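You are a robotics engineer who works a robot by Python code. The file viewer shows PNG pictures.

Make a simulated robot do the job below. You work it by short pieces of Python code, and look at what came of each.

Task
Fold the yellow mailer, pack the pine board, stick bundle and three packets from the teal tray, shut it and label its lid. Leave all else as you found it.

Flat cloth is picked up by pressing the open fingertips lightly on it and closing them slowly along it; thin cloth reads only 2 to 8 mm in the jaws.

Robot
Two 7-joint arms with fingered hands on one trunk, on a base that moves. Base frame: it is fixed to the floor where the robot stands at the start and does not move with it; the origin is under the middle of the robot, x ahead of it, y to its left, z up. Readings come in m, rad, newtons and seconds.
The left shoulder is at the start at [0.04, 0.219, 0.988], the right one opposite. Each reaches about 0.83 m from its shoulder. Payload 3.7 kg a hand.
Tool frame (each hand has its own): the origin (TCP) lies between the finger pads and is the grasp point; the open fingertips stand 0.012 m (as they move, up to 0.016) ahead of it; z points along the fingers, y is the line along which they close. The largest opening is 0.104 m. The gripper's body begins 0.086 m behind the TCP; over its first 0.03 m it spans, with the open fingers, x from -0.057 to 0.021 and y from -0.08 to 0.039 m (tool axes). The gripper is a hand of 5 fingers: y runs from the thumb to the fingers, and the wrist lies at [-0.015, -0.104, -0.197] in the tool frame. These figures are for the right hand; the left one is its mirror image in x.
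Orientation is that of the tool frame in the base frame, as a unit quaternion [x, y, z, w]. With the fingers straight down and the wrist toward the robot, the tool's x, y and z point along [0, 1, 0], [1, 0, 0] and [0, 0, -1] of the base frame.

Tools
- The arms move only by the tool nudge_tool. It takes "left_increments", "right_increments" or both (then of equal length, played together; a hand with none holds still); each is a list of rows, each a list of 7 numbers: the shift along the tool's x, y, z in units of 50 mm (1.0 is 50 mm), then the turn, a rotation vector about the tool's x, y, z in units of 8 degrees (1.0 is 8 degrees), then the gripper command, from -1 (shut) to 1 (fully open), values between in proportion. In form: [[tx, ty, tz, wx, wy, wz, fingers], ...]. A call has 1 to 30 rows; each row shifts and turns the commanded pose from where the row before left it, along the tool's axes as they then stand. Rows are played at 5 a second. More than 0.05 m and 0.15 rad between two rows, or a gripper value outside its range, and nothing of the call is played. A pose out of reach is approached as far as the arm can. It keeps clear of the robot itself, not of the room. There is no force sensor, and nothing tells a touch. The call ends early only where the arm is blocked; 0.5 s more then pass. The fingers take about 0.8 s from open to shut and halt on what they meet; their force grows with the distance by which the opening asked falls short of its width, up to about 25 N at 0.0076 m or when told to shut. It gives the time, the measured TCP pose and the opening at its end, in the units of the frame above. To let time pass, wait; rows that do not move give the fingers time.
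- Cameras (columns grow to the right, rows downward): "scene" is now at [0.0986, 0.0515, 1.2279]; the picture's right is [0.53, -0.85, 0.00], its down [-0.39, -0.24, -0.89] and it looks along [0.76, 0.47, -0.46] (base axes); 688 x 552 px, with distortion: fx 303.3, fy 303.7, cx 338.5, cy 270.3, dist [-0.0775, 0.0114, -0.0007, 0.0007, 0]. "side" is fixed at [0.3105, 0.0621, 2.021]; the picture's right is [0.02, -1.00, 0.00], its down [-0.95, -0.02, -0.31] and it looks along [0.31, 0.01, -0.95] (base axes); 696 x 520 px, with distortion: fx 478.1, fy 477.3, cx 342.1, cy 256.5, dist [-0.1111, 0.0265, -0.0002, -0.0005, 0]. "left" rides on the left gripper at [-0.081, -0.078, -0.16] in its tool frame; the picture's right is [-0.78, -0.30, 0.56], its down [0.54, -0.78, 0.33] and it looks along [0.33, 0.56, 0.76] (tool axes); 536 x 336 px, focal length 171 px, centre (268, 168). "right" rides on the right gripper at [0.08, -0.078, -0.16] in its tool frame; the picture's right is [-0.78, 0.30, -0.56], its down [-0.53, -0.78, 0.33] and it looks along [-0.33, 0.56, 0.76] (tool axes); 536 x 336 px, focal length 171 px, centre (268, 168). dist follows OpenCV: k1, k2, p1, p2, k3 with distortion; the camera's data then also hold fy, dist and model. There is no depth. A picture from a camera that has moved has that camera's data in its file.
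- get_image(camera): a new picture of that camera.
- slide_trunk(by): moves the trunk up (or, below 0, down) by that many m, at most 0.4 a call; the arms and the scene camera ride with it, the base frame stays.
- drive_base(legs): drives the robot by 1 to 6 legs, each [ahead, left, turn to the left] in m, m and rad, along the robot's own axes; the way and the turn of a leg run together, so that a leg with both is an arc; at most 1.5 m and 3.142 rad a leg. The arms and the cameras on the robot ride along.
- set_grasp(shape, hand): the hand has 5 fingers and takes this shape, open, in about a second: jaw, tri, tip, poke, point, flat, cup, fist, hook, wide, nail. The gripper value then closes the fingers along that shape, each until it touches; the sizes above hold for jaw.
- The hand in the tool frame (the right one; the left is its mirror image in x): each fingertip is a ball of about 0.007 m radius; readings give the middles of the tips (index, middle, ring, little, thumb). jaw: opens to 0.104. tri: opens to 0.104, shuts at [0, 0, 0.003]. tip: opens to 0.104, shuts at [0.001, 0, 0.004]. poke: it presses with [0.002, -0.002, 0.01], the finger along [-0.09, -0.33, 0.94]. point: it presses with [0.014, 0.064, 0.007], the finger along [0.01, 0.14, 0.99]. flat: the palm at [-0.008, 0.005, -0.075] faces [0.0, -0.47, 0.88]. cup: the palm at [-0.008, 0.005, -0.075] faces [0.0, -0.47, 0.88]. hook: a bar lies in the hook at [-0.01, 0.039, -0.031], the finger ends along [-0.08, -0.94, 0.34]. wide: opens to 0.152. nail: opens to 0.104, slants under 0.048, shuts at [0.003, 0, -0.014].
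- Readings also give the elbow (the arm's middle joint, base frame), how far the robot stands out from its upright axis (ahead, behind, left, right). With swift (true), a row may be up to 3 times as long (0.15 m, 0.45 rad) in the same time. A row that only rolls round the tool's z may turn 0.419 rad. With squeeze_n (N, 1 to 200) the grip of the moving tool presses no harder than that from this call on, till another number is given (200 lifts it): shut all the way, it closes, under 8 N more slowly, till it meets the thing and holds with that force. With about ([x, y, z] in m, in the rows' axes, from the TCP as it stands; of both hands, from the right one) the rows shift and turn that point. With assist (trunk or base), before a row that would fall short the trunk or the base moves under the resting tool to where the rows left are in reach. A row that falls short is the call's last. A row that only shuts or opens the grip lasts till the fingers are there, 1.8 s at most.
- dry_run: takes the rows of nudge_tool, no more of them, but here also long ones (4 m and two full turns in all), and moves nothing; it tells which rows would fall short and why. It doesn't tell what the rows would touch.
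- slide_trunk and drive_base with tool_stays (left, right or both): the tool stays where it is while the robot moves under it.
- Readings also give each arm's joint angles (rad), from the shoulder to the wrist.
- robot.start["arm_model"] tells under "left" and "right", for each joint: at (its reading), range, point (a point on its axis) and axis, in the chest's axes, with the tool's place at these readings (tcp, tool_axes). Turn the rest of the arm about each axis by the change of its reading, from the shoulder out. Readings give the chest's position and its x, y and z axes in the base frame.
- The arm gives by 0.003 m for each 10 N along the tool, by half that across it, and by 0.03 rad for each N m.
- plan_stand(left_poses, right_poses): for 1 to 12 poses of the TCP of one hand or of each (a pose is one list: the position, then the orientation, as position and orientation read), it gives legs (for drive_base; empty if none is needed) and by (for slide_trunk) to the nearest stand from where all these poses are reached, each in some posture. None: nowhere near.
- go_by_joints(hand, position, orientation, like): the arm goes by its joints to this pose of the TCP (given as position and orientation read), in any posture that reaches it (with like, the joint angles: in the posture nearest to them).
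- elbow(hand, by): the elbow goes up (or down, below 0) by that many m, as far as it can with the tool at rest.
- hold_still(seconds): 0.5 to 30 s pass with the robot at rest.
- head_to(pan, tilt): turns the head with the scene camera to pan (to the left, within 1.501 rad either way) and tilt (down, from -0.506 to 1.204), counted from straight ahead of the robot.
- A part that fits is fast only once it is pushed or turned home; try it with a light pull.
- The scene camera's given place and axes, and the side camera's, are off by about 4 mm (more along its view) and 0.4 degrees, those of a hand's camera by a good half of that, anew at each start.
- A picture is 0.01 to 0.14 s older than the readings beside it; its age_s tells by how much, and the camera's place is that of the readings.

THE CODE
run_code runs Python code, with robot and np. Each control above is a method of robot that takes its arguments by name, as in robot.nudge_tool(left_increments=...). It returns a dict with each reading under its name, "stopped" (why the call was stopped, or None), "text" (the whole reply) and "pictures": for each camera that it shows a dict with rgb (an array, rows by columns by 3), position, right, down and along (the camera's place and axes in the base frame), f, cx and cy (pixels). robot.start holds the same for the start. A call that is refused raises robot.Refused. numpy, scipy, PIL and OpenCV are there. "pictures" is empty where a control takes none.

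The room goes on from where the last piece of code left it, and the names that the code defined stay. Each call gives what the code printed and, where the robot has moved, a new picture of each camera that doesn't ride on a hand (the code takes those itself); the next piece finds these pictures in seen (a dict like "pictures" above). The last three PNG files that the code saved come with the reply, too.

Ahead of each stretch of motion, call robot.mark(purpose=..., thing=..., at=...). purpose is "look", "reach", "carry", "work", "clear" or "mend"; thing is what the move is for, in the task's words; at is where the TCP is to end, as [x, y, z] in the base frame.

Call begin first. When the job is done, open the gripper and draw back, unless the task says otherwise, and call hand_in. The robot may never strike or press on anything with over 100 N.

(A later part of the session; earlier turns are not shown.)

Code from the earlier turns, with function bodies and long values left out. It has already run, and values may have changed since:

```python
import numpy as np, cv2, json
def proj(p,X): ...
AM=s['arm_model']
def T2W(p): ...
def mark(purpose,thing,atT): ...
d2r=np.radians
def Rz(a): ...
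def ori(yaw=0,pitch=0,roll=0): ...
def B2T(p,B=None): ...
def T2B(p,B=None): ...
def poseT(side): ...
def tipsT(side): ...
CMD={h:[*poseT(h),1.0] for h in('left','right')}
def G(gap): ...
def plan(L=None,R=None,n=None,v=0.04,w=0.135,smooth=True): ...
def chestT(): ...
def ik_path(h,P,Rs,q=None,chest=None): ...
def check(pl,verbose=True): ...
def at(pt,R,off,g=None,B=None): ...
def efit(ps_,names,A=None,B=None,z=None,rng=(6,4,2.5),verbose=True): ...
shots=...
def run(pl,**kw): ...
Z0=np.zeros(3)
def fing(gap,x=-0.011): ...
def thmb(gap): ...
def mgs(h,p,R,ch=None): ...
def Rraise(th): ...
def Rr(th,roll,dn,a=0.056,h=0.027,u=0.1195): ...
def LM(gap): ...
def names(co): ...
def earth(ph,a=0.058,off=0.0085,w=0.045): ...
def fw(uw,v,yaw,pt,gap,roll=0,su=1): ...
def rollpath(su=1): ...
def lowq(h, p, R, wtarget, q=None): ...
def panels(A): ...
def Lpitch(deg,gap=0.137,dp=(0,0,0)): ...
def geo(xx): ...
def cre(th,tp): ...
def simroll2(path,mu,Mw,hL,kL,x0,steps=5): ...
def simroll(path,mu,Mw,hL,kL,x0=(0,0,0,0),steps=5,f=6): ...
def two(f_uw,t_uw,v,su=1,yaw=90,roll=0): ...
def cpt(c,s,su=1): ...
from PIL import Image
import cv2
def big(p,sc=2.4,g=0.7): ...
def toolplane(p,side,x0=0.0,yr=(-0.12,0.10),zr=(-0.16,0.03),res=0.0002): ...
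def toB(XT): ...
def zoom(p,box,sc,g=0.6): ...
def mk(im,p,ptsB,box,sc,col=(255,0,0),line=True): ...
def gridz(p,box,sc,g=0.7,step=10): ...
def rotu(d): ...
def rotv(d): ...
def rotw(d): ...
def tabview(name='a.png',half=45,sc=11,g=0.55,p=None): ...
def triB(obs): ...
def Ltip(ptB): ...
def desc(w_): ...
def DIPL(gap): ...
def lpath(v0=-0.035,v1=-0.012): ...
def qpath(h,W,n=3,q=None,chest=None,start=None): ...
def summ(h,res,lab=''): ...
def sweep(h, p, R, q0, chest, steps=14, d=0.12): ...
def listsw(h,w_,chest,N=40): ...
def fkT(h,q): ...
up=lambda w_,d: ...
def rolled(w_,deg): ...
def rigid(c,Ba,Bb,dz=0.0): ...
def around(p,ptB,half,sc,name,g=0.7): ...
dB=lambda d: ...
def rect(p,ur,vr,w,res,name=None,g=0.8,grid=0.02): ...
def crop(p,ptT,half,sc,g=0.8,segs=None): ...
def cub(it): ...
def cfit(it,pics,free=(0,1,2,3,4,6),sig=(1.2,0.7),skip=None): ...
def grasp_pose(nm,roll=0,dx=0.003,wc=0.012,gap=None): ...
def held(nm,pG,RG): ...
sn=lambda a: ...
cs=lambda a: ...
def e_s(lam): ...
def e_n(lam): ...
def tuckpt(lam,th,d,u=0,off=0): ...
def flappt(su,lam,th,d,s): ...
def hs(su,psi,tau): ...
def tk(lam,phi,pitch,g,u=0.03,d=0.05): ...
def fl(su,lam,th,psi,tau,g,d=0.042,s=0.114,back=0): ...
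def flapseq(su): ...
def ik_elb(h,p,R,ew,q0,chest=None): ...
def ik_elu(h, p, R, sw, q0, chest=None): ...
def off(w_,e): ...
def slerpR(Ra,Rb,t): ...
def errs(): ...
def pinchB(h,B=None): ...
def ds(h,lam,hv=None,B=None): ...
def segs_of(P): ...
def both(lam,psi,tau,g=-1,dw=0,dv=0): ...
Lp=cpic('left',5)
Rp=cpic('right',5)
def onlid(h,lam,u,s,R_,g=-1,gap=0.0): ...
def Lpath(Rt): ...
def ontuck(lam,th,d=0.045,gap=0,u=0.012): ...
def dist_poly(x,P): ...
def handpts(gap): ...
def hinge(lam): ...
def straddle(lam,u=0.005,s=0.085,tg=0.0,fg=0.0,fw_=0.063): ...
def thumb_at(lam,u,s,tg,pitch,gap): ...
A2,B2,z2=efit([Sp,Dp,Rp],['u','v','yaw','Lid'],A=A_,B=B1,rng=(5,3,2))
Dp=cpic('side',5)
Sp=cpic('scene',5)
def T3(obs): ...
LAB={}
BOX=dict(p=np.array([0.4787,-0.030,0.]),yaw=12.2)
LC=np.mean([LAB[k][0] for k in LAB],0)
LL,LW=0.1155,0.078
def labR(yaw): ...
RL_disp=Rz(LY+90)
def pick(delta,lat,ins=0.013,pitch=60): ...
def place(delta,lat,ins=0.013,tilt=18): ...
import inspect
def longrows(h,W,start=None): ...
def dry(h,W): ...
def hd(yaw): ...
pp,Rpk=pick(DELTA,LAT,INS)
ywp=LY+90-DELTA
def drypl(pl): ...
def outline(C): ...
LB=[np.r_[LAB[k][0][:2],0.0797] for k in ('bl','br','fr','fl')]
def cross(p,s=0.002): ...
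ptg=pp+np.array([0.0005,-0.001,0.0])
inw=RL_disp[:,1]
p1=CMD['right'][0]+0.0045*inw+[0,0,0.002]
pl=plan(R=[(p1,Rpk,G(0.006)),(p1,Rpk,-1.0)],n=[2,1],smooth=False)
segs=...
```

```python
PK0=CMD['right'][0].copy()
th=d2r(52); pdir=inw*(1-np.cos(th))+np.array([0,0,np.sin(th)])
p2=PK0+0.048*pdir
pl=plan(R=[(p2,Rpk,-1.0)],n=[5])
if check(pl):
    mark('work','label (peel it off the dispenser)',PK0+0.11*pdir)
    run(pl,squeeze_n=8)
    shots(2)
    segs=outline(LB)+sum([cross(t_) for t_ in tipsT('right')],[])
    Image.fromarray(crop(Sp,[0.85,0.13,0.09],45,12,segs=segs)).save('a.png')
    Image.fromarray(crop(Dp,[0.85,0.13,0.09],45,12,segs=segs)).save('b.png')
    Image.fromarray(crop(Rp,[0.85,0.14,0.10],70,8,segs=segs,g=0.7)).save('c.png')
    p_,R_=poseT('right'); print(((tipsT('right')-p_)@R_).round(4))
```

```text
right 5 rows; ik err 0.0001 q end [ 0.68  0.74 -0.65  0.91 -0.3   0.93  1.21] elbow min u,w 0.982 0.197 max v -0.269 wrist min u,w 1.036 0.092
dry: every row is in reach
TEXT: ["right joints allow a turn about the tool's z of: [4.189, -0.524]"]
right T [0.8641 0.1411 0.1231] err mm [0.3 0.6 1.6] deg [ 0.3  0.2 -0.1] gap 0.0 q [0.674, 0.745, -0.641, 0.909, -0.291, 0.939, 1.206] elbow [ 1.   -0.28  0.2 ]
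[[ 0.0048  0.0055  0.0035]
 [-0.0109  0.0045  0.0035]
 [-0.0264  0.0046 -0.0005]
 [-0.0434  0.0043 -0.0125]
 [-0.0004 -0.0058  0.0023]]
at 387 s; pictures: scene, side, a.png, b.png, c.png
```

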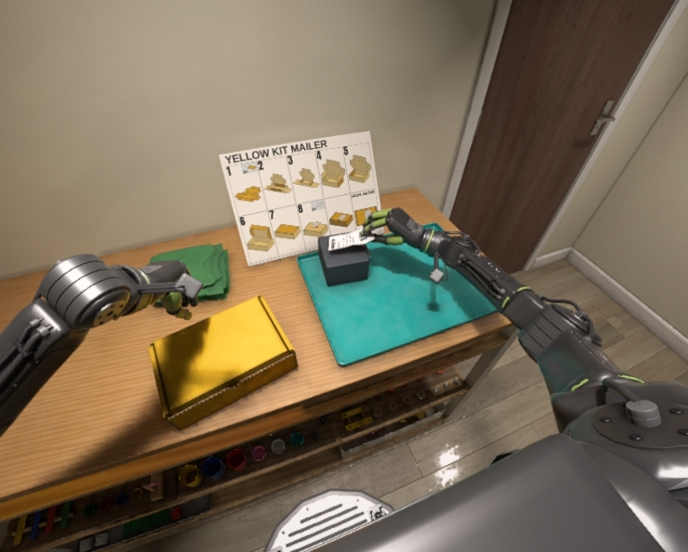

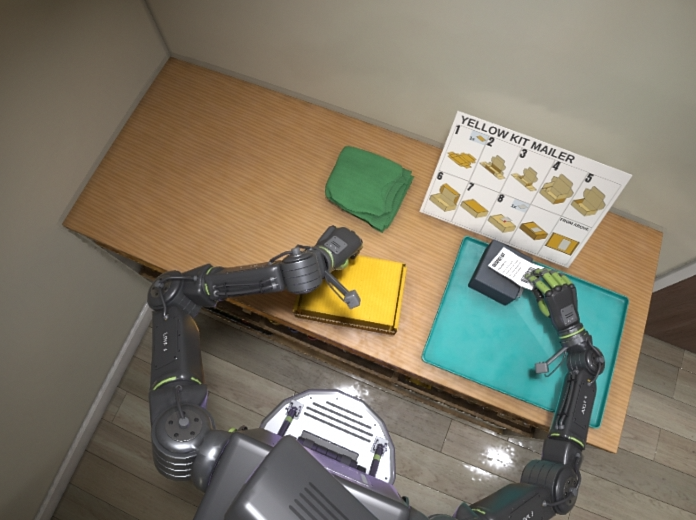

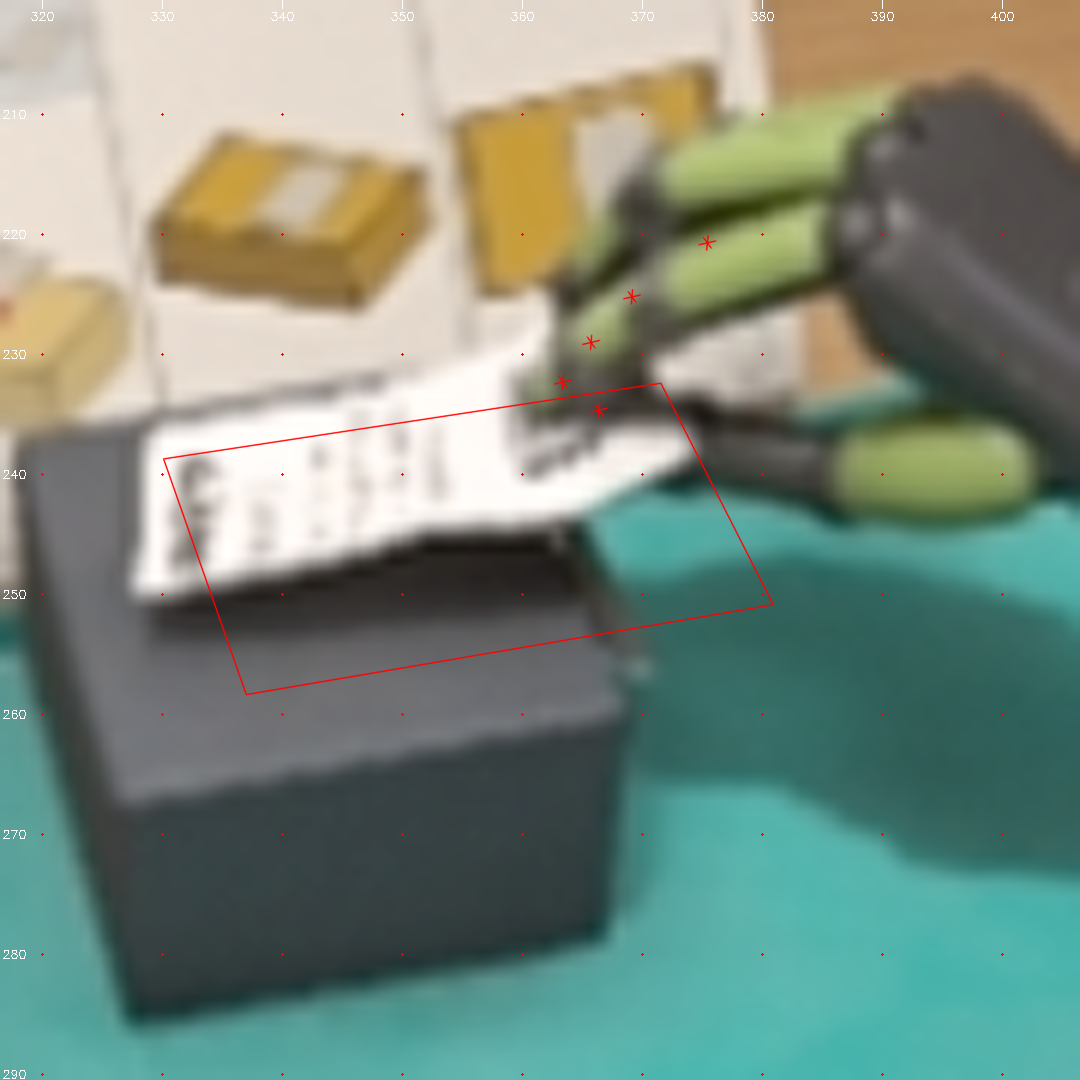

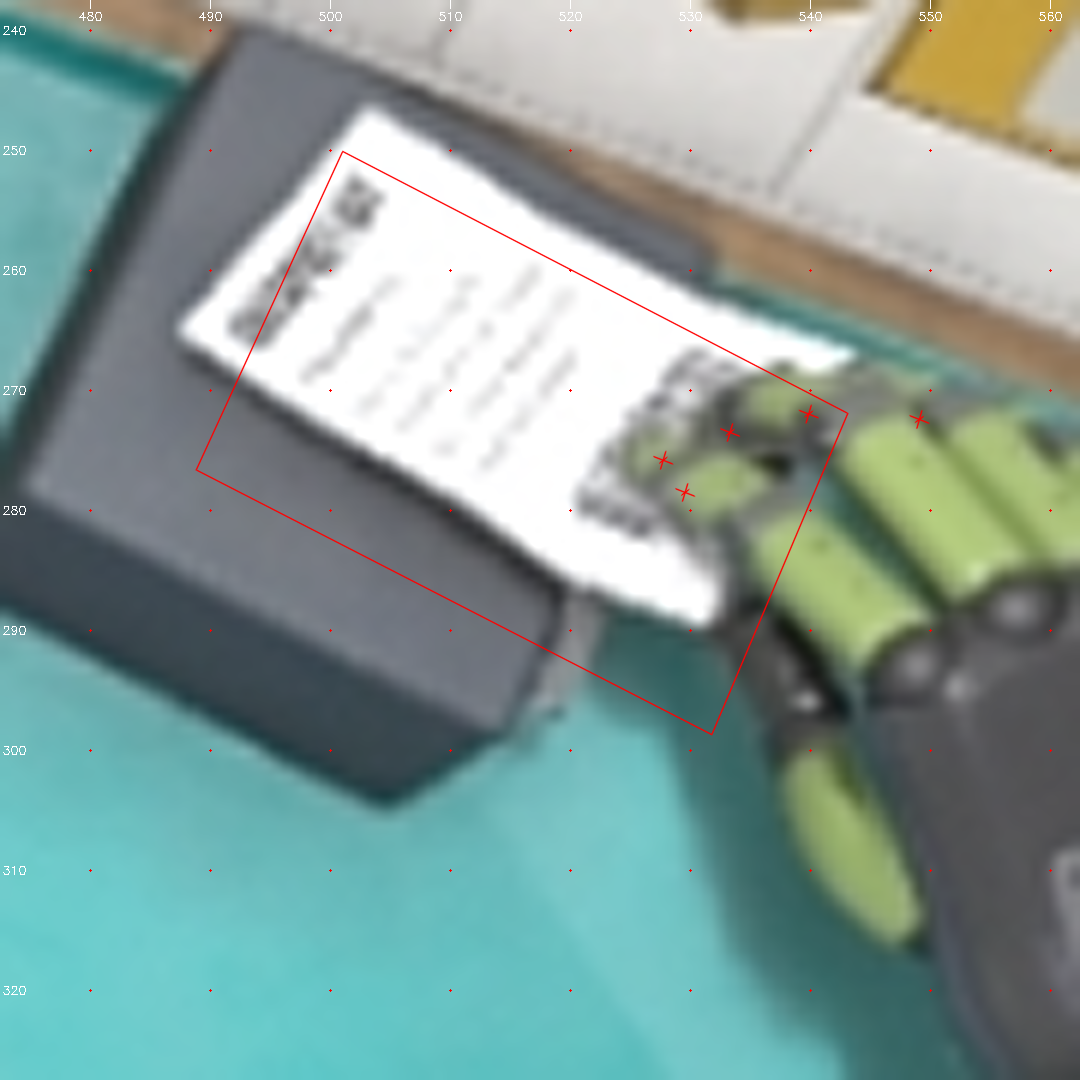

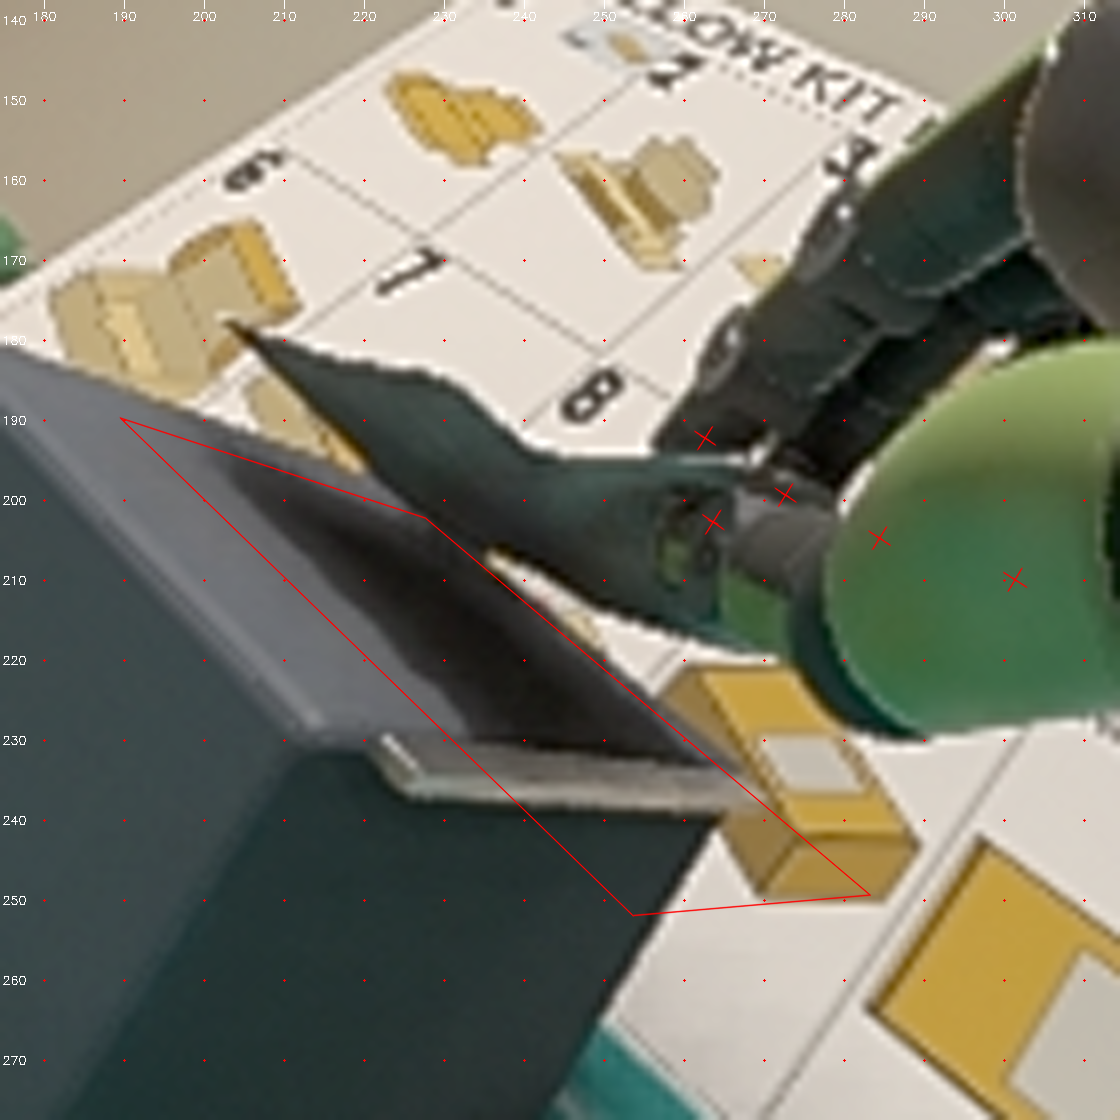

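```python
p3=p2+np.array([-0.004,-0.018,0.055])
pl=plan(R=[(p2+[0.001,-0.002,0.022],Rpk,-1.0),(p3,Rpk,-1.0)],n=[2,3])
if check(pl):
    mark('carry','label',B2T([0.012,-0.04,0.11]))
    run(pl,squeeze_n=8)
    shots(3)
    segs=sum([cross(t_) for t_ in tipsT('right')],[])
    c_=p3+[-0.04,0.01,-0.02]
    Image.fromarray(crop(Sp,c_,45,12,segs=segs)).save('a.png')
    Image.fromarray(crop(Dp,c_,45,12,segs=segs)).save('b.png')
    Image.fromarray(crop(Rp,c_,60,9,segs=segs,g=0.6)).save('c.png')
    p_,R_=poseT('right'); print(((tipsT('right')-p_)@R_).round(4))
```

```text
right 5 rows; ik err 0.0002 q end [ 0.63  0.88 -0.63  1.19 -0.28  0.77  1.32] elbow min u,w 1.001 0.202 max v -0.285 wrist min u,w 1.032 0.13
dry: every row is in reach
TEXT: ["right joints allow a turn about the tool's z of: [4.014, -4.712]"]
right T [0.8613 0.1231 0.1743] err mm [ 1.6  0.5 -2.2] deg [ 0.1  0.3 -0.1] gap 0.0 q [0.628, 0.881, -0.628, 1.185, -0.271, 0.782, 1.306] elbow [ 1.03 -0.31  0.22]
[[ 0.0051  0.0043  0.0033]
 [-0.0109  0.0045  0.0035]
 [-0.0264  0.0057 -0.0005]
 [-0.0431  0.003  -0.0125]
 [-0.0024 -0.0073  0.003 ]]
at 389 s; pictures: scene, side, a.png, b.png, c.png
```

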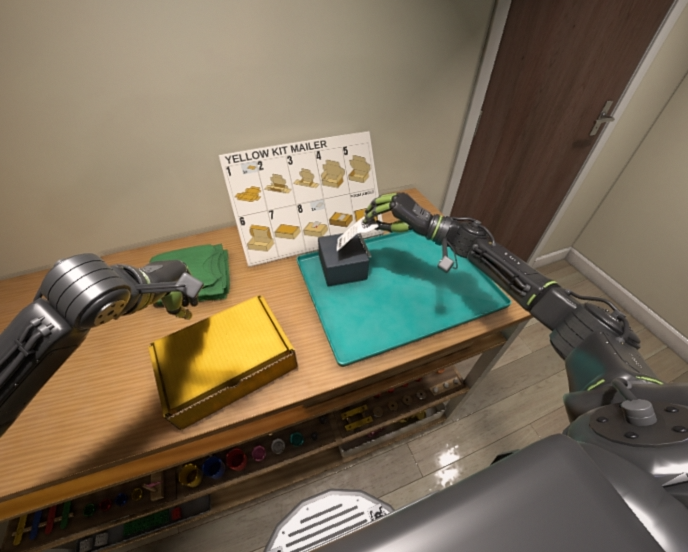

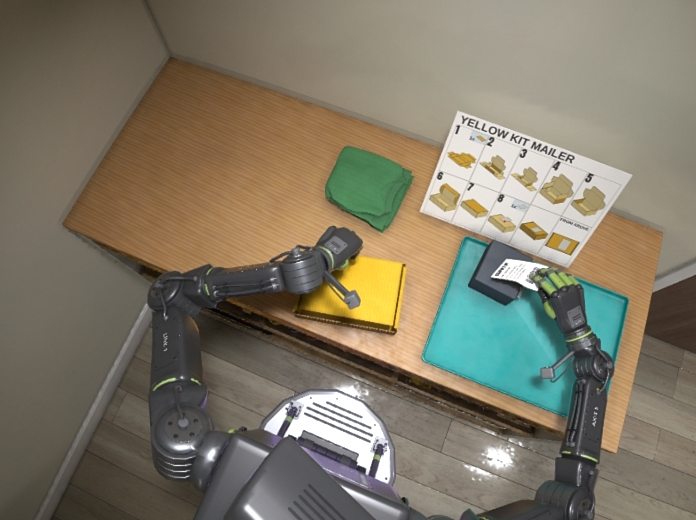

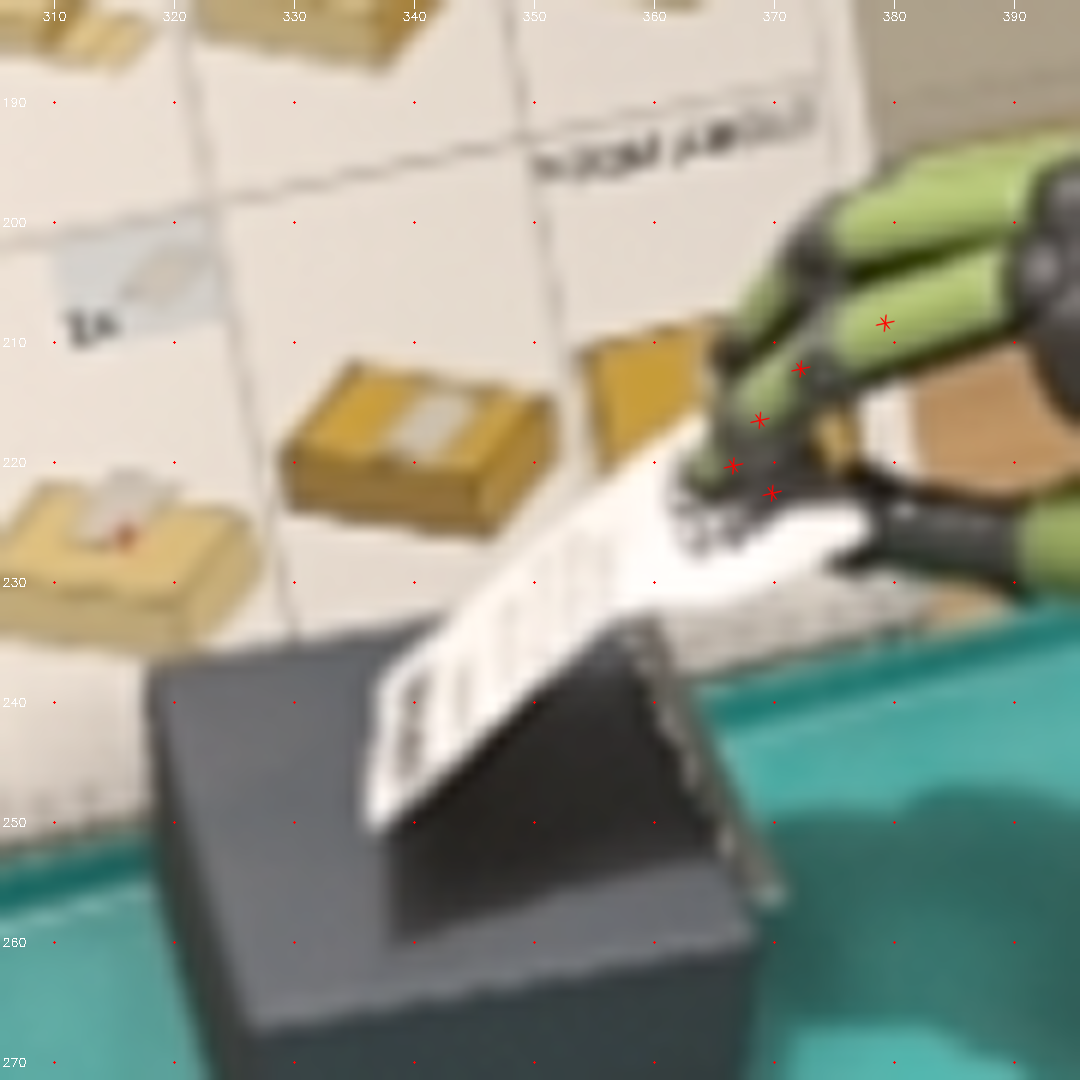

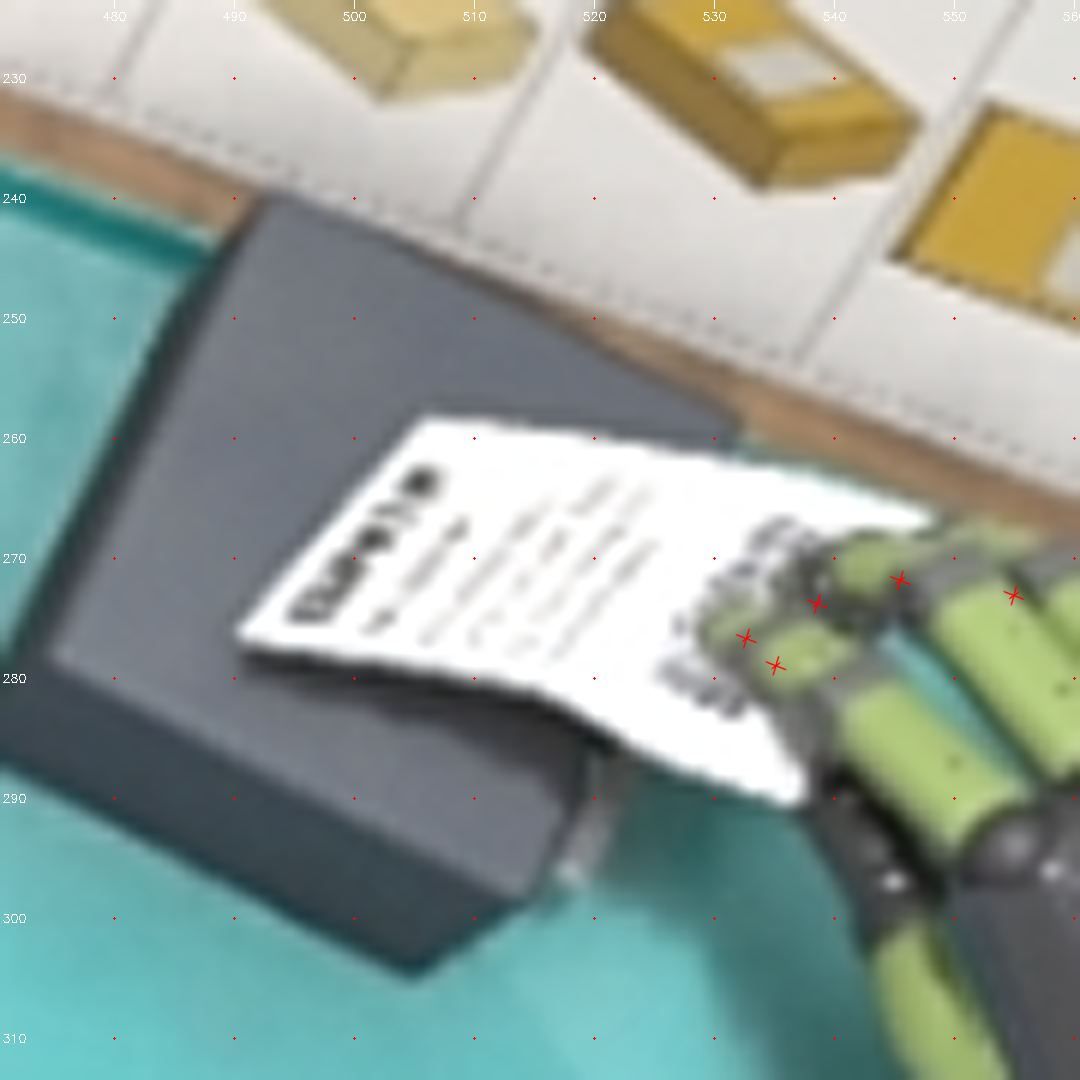

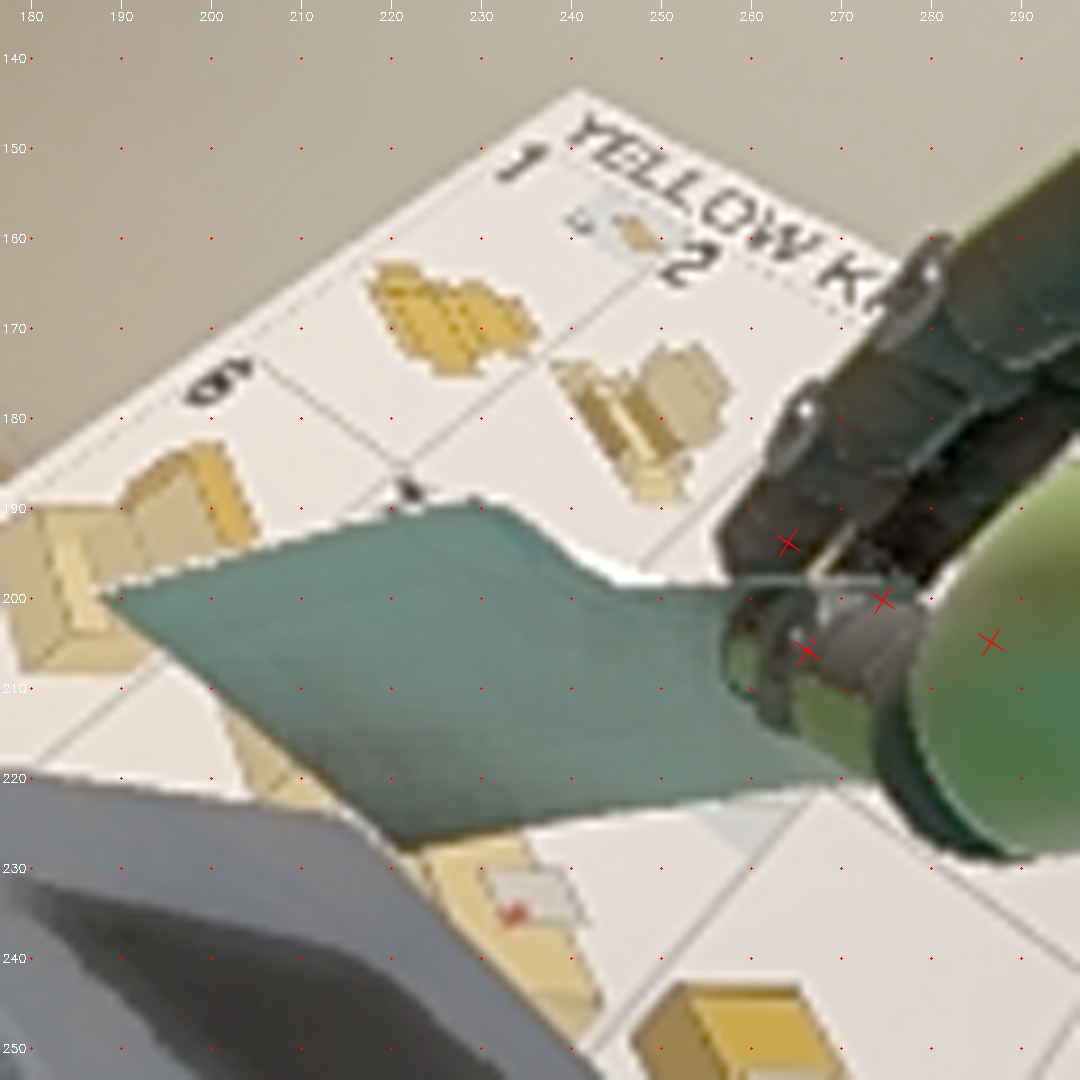

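```python
obs={'ff':[(Sp,(336.3,251)),(Dp,(490,276.3)),(Rp,(187.5,199.5))],
     'fb':[(Sp,(336.8,238)),(Dp,(505.5,258)),(Rp,(221,228.3))],
     'kink':[(Sp,(358.5,232)),(Dp,(515,281)),(Rp,(230,188.7))],
     'val':[(Sp,(365,232)),(Dp,(525,287)),(Rp,(245,198.5))],
     'nf':[(Sp,(378.5,225)),(Dp,(537.5,291)),(Rp,(277,198))]}
p_,R_=poseT('right'); LP={}
for k_,o in obs.items():
    x=T3(o); LP[k_]=x[0]; print(k_,x,'tool',((x[0]-p_)@R_).round(4))
for a,b in (('ff','fb'),('ff','kink'),('kink','val'),('val','nf')): print(a,b,np.linalg.norm(LP[a]-LP[b]).round(4))
```

```text
ff (array([0.7745367 , 0.10976899, 0.11751961]), np.float64(0.8)) tool [ 0.0694 -0.0228  0.0748]
fb (array([0.80048991, 0.17805489, 0.09475054]), np.float64(0.3)) tool [ 0.0021 -0.0284  0.1107]
kink (array([0.82449034, 0.10365493, 0.1621392 ]), np.float64(1.0)) tool [ 0.0394 -0.0041  0.0176]
val (array([0.84598568, 0.10123011, 0.16125293]), np.float64(1.8)) tool [ 0.0263 -0.0134  0.003 ]
nf (array([0.87457357, 0.09631404, 0.17842896]), np.float64(5.1)) tool [ 0.0102 -0.0104 -0.0264]
ff fb 0.0765
ff kink 0.0673
kink val 0.0216
val nf 0.0337
at 389 s; pictures: none, as the robot has not moved
```

```python
def labframe(ff,fb,ref):
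    ex=(fb-ff)/np.linalg.norm(fb-ff); mid=(ff+fb)/2
    ey=mid-ref; ey-=ex*(ey@ex); L_=np.linalg.norm(ey); ey/=L_
    return mid,np.stack([ex,ey,np.cross(ex,ey)],1),L_,(ref-mid)@ex
tl={k_:(v_-p_)@R_ for k_,v_ in LP.items()}
MIDT,FT,LCH,LATP=labframe(tl['ff'],tl['fb'],np.array([0,0,0.003])); print(MIDT,FT.round(3),LCH,LATP)
def lay(t,far=(0.02,0.063,0.075),tr=None):
    Rl=Rz(BOX['yaw'])@rotu(-t); Rh=Rl@FT.T
    return B2T(far)-Rh@MIDT,Rh
def hpr(R_):
    z=R_[:,2]; x=R_[:,0]
    return np.round([np.degrees(np.arctan2(-z[0],z[1])),np.degrees(np.arccos(-z[2])),np.degrees(np.arcsin(x[2]))],1)
for t in (25,30,35,40):
    p,R=lay(t); wr=p+R@np.array([-0.015,-0.104,-0.197]); cam=p+R@np.array([0.08,-0.078,-0.16])
    print(t,T2B(p).round(3),'head,pitch,xup',hpr(R),'wrist',wr.round(3),'cam',cam.round(3))
    for sh in (0,-0.10,-0.14,-0.18):
        cp,cR=chestT(); best=None
        for ew in (0.10,0.16,0.22):
            q,e,el=ik_elb('right',p,R,ew,np.array([0.5,0.1,-1.4,1.8,-0.8,-1.6,1.2]),(cp+[sh,0,0],cR))
            rg=np.array(AM['right']['range']); m=np.minimum(q-rg[:,0],rg[:,1]-q).min()-10*e
            if best is None or m>best[0]: best=(m,q,el)
        print('    shift',sh,'margin %.2f'%best[0],best[1].round(2),best[2].round(2))
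print(A2)
```

```text
[ 0.03577255 -0.02560212  0.09270449] [[-0.88   0.471  0.055]
 [-0.073 -0.249  0.966]
 [ 0.469  0.846  0.254]] 0.09913069305003416 -0.012455731441149491
25 [ 0.006 -0.029  0.117] head,pitch,xup [-16.   82.7  -8.6] wrist [ 0.463 -0.266  0.043] cam [ 0.379 -0.202  0.049]
    shift 0 margin 0.31 [ 0.46 -0.09 -1.53  1.31 -1.61 -1.69  1.49] [ 0.75 -0.31  0.1 ]
    shift -0.1 margin 0.32 [ 0.46  0.23 -1.53  1.62 -1.6  -1.69  1.49] [ 0.75 -0.31  0.1 ]
    shift -0.14 margin 0.38 [ 0.4   0.34 -1.45  1.71 -1.64 -1.63  1.53] [ 0.74 -0.33  0.1 ]
    shift -0.18 margin 0.48 [ 0.29  0.45 -1.32  1.79 -1.7  -1.53  1.58] [ 0.73 -0.36  0.1 ]
30 [ 0.006 -0.025  0.125] head,pitch,xup [-16.4  78.3 -10.8] wrist [ 0.463 -0.268  0.068] cam [ 0.38  -0.204  0.068]
    shift 0 margin 0.33 [ 0.46 -0.07 -1.5   1.41 -1.54 -1.64  1.38] [ 0.75 -0.31  0.1 ]
    shift -0.1 margin 0.38 [ 0.45  0.24 -1.49  1.71 -1.53 -1.63  1.39] [ 0.75 -0.31  0.1 ]
    shift -0.14 margin 0.45 [ 0.39  0.36 -1.41  1.8  -1.57 -1.56  1.42] [ 0.75 -0.33  0.1 ]
    shift -0.18 margin 0.55 [ 0.27  0.46 -1.27  1.88 -1.62 -1.45  1.47] [ 0.74 -0.36  0.1 ]
35 [ 0.006 -0.021  0.133] head,pitch,xup [-17.   73.9 -13. ] wrist [ 0.463 -0.267  0.094] cam [ 0.379 -0.204  0.086]
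    shift 0 margin 0.33 [ 0.46 -0.07 -1.46  1.49 -1.47 -1.6   1.28] [ 0.75 -0.31  0.1 ]
    shift -0.1 margin 0.42 [ 0.45  0.25 -1.45  1.79 -1.45 -1.58  1.29] [ 0.75 -0.31  0.1 ]
    shift -0.14 margin 0.50 [ 0.38  0.36 -1.37  1.89 -1.48 -1.51  1.31] [ 0.75 -0.33  0.1 ]
    shift -0.18 margin 0.55 [ 0.26  0.46 -1.23  1.96 -1.52 -1.4   1.35] [ 0.74 -0.37  0.1 ]
40 [ 0.006 -0.015  0.14 ] head,pitch,xup [-17.8  69.5 -15.1] wrist [ 0.462 -0.265  0.119] cam [ 0.379 -0.202  0.105]
    shift 0 margin 0.33 [ 0.46 -0.07 -1.42  1.56 -1.39 -1.56  1.17] [ 0.75 -0.31  0.1 ]
    shift -0.1 margin 0.46 [ 0.45  0.24 -1.4   1.86 -1.35 -1.55  1.18] [ 0.75 -0.31  0.1 ]
    shift -0.14 margin 0.53 [ 0.38  0.36 -1.32  1.96 -1.37 -1.48  1.19] [ 0.75 -0.33  0.1 ]
    shift -0.18 margin 0.48 [ 0.27  0.46 -1.19  2.03 -1.4  -1.36  1.22] [ 0.74 -0.36  0.1 ]
{'F': 86, 'Bk': 87, 'FR': 90, 'FL': 90, 'BR': 90, 'BL': 90, 'R1': 90, 'R2': 88, 'R3': 93, 'L1': 90, 'L2': 88, 'L3': 93, 'Lid': np.float64(95.63122322351069), 'Tk': 85, 'DR': 90, 'DL': 90, 'tl': 0}
at 389 s; pictures: none, as the robot has not moved
```

```python
def rectB(p,w=0.076,res=0.0003,g=0.9,ur=(-0.16,0.16),vr=(-0.11,0.11),lab=True):
    us=np.arange(ur[0],ur[1],res); vs=np.arange(vr[1],vr[0],-res)
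    U,V=np.meshgrid(us,vs); X=np.stack([U.ravel(),V.ravel(),np.full(U.size,w)],1)@Rz(BOX['yaw']).T+BOX['p']
    uv=np.array(proj(p,np.array(T2W(X))),dtype=np.float32).reshape(len(vs),len(us),2)
    im=(255*(p['rgb'].astype(float)/255)**g).astype(np.uint8)
    out=cv2.remap(im,uv[...,0]-0.5,uv[...,1]-0.5,cv2.INTER_CUBIC)
    px=lambda u,v:(int(round((u-ur[0])/res)),int(round((vr[1]-v)/res)))
    for u in np.arange(np.ceil(ur[0]/0.02)*0.02,ur[1],0.02):
        cv2.putText(out,'%.2f'%u,(px(u,0)[0]-14,12),0,0.38,(255,255,255),1)
        for v in np.arange(np.ceil(vr[0]/0.02)*0.02,vr[1],0.02): cv2.circle(out,px(u,v),1,(255,0,0),-1)
    for v in np.arange(np.ceil(vr[0]/0.02)*0.02,vr[1],0.02): cv2.putText(out,'%.2f'%v,(1,px(0,v)[1]+4),0,0.38,(255,255,255),1)
    if lab: cv2.rectangle(out,px(0.02-LW/2,0.005+LL/2),px(0.02+LW/2,0.005-LL/2),(0,0,255),1)
    return out
Image.fromarray(rectB(Sp)).save('a.png'); Image.fromarray(rectB(Dp)).save('b.png')
_=efit([Sp,Dp],['u','v','yaw','Lid'],A=A2,B=BOX)
```

```text
efit [ 0.479  -0.0313  0.    ] 12.42 z 0.0015 {'Lid': 99.9} n [604, 453] med 0.77
at 389 s; pictures: a.png, b.png
```

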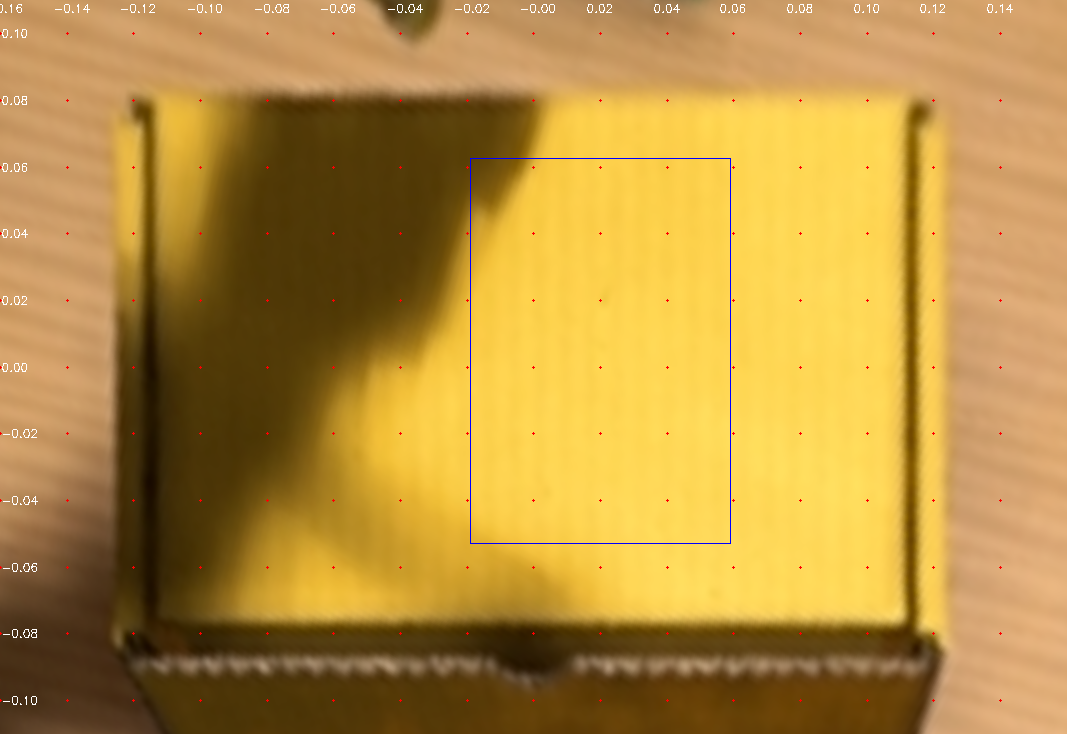

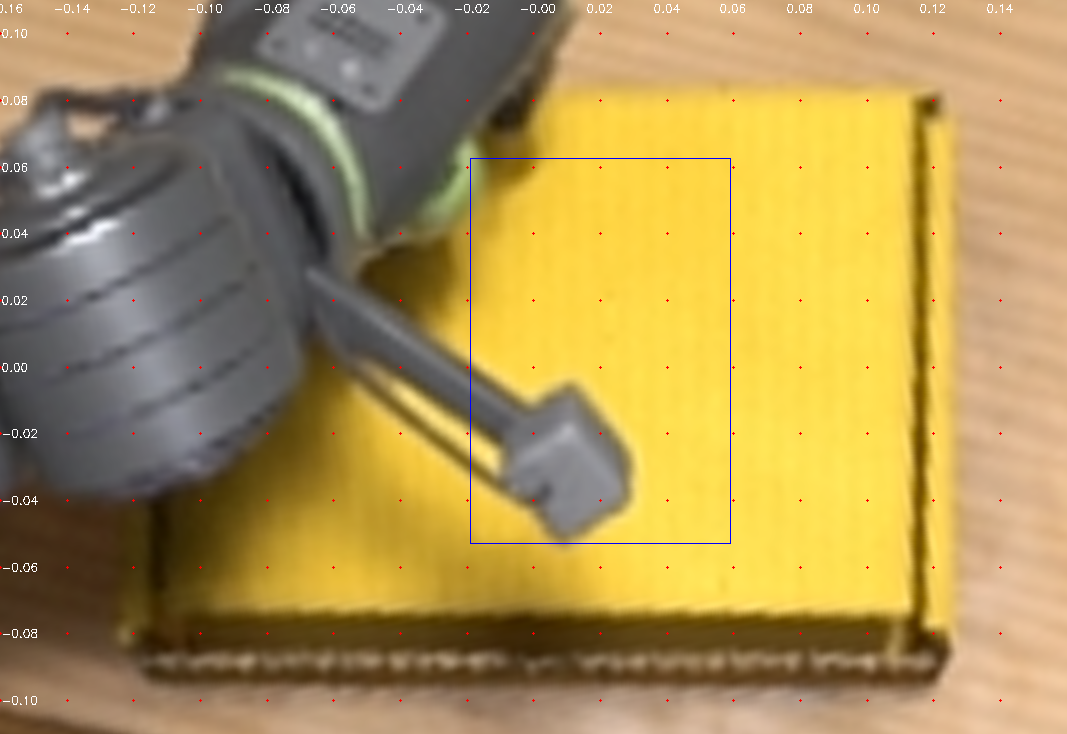

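```python
LABT=np.array([tl['ff'],tl['fb'],tl['kink'],tl['nf']])
pP,RP=lay(33,far=(0.02,0.062,0.075+0.028))
Lw2=at([-0.115,0.07,0.15],ori(-45,3),Z0,-1.0)
Lmid=((CMD['left'][0]+Lw2[0])/2+[0,0,0.005],slerpR(CMD['left'][1],Lw2[1],0.5),-0.93)
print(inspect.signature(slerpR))
cs={
 'A':[(np.array([0.78,0.05,0.215]),ori(28,55),-1),(np.array([0.62,-0.02,0.205]),ori(2,62,0),-1)],
 'B':[(np.array([0.78,0.06,0.225]),ori(25,48),-1),(np.array([0.62,-0.02,0.215]),ori(0,55,0),-1)],
 'C':[(np.array([0.78,0.06,0.21]),slerpR(Rpk,RP,0.3),-1),(np.array([0.62,-0.01,0.195]),slerpR(Rpk,RP,0.7),-1)],
 'D':[(np.array([0.78,0.07,0.24]),ori(22,42),-1),(np.array([0.62,0.0,0.225]),ori(-2,50,0),-1)],
}
for k_,W in cs.items():
    pl=plan(R=W+[(pP,RP,-1)],L=[Lmid,Lw2,Lw2],n=[5,6,7])
    lg=ik_path('right',pl['right']['P'],pl['right']['R']); summ('right',lg,k_)
    print('   q6',np.round([l_[0][5] for l_ in lg],1)); print('   q7',np.round([l_[0][6] for l_ in lg],1))
    print('   low',np.round([(p+LABT@R.T)[:,2].min() for p,R in zip(pl['right']['P'],pl['right']['R'])],3))
    print('  ',drypl(pl)[:500])
```

```text
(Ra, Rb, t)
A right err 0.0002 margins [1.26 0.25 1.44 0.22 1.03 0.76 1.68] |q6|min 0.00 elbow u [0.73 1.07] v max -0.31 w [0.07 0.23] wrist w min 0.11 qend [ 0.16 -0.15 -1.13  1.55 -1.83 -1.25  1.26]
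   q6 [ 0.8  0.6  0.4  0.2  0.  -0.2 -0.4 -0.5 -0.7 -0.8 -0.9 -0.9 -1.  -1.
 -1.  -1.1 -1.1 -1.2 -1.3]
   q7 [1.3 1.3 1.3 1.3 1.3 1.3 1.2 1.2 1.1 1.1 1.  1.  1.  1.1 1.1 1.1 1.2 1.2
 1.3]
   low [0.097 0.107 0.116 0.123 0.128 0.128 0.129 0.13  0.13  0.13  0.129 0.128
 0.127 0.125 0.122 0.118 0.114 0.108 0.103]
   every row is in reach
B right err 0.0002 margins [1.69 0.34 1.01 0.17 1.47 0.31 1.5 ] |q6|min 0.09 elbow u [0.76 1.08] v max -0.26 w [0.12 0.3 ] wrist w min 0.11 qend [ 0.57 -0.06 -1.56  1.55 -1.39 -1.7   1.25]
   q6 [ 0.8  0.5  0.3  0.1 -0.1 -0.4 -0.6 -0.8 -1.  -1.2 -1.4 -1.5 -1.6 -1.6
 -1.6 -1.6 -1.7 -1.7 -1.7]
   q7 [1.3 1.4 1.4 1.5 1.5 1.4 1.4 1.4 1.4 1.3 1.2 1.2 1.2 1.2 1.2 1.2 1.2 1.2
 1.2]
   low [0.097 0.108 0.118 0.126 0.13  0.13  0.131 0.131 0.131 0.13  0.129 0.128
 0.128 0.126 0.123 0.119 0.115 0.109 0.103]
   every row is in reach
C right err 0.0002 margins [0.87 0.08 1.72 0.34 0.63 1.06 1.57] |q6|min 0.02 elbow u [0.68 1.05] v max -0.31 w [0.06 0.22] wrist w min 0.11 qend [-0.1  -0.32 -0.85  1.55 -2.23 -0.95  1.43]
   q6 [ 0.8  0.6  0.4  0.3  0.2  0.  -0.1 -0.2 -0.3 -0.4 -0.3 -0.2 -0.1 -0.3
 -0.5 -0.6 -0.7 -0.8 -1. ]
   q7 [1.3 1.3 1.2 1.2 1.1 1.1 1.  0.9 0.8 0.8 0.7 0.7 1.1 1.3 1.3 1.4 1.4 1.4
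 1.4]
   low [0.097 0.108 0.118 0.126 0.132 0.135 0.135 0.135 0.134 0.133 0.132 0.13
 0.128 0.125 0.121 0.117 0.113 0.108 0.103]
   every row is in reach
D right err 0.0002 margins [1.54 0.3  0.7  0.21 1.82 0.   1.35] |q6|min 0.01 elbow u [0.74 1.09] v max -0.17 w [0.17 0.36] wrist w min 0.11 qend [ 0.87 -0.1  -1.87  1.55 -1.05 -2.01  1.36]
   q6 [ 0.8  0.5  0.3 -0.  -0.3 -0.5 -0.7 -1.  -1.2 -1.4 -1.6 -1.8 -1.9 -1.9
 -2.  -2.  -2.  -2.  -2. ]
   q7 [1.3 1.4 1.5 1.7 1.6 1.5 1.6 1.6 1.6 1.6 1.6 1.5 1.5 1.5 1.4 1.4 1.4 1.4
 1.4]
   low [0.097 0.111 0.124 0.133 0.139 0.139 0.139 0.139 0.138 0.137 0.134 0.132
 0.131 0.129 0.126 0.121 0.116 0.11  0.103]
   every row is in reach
at 389 s; pictures: scene, side
```

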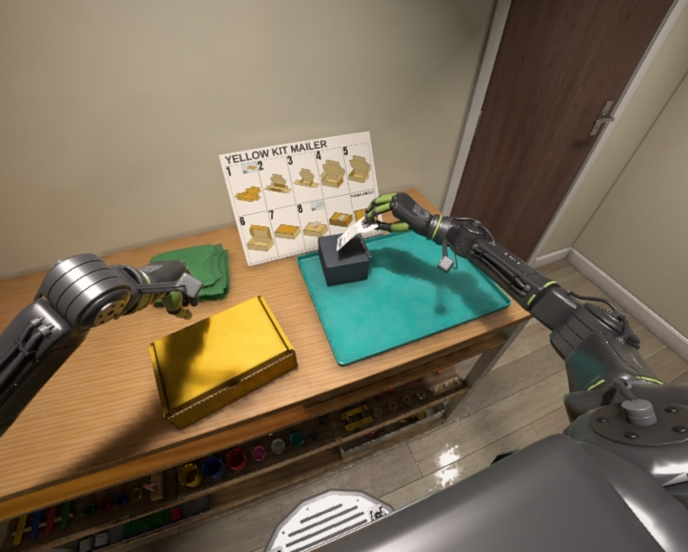

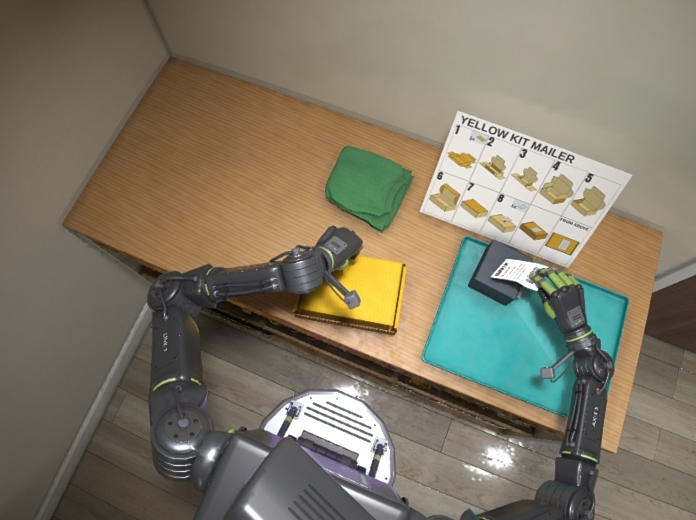

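```python
W=[(np.array([0.78,0.055,0.218]),ori(26.5,51),-1),(np.array([0.62,-0.02,0.21]),ori(1,58,0),-1)]
pl=plan(R=W+[(pP,RP,-1)],L=[Lmid,Lw2,Lw2],n=[5,6,7])
if check(pl):
    mark('carry','label',lay(33)[0])
    run(pl,squeeze_n=8)
    shots(3)
    p_,R_=poseT('right'); Pp=p_+LABT@R_.T
    tgt=[B2T([0.02+a*LW/2,0.004+b*LL/2,0.075 if b>0 else 0.069]) for a,b in((-1,1),(1,1),(1,-1),(-1,-1))]
    segs=outline(tgt)+sum([cross(t_) for t_ in Pp],[])
    c_=B2T([0.02,0.02,0.11])
    Image.fromarray(crop(Sp,c_,60,9,segs=segs)).save('a.png')
    Image.fromarray(crop(Dp,c_,50,11,segs=segs)).save('b.png')
    Image.fromarray(np.hstack([crop(Rp,c_,60,7,segs=segs,g=0.6),crop(Lp,c_,70,6,segs=segs,g=0.8)])).save('c.png')
```

```text
left 18 rows; ik err 0.0002 q end [ 0.85  0.98 -0.77  1.91  1.15 -1.15  0.17] elbow min u,w 0.101 0.244 max v -0.231 wrist min u,w 0.277 0.342
right 18 rows; ik err 0.0002 q end [ 0.37 -0.08 -1.35  1.55 -1.6  -1.49  1.23] elbow min u,w 0.75 0.086 max v -0.312 wrist min u,w 0.463 0.111
dry: every row is in reach
TEXT: ["left joints allow a turn about the tool's z of: [3.142, -2.618]", "right joints allow a turn about the tool's z of: [0.175, -3.491]"]
left T [0.3526 0.0134 0.149 ] err mm [ 1.1 -0.7 -1. ] deg [-0.3  0.   0. ] gap 0.0 q [0.853, 0.963, -0.775, 1.916, 1.133, -1.171, 0.183] elbow [ 0.1  -0.3   0.27]
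right T [ 0.4905 -0.0505  0.1549] err mm [ 0.7  1.4 -2.8] deg [-0.1 -0.1  0.1] gap 0.0 q [0.408, -0.056, -1.388, 1.569, -1.553, -1.525, 1.234] elbow [ 0.75 -0.32  0.09]
at 393 s; pictures: scene, side, a.png, b.png, c.png
```

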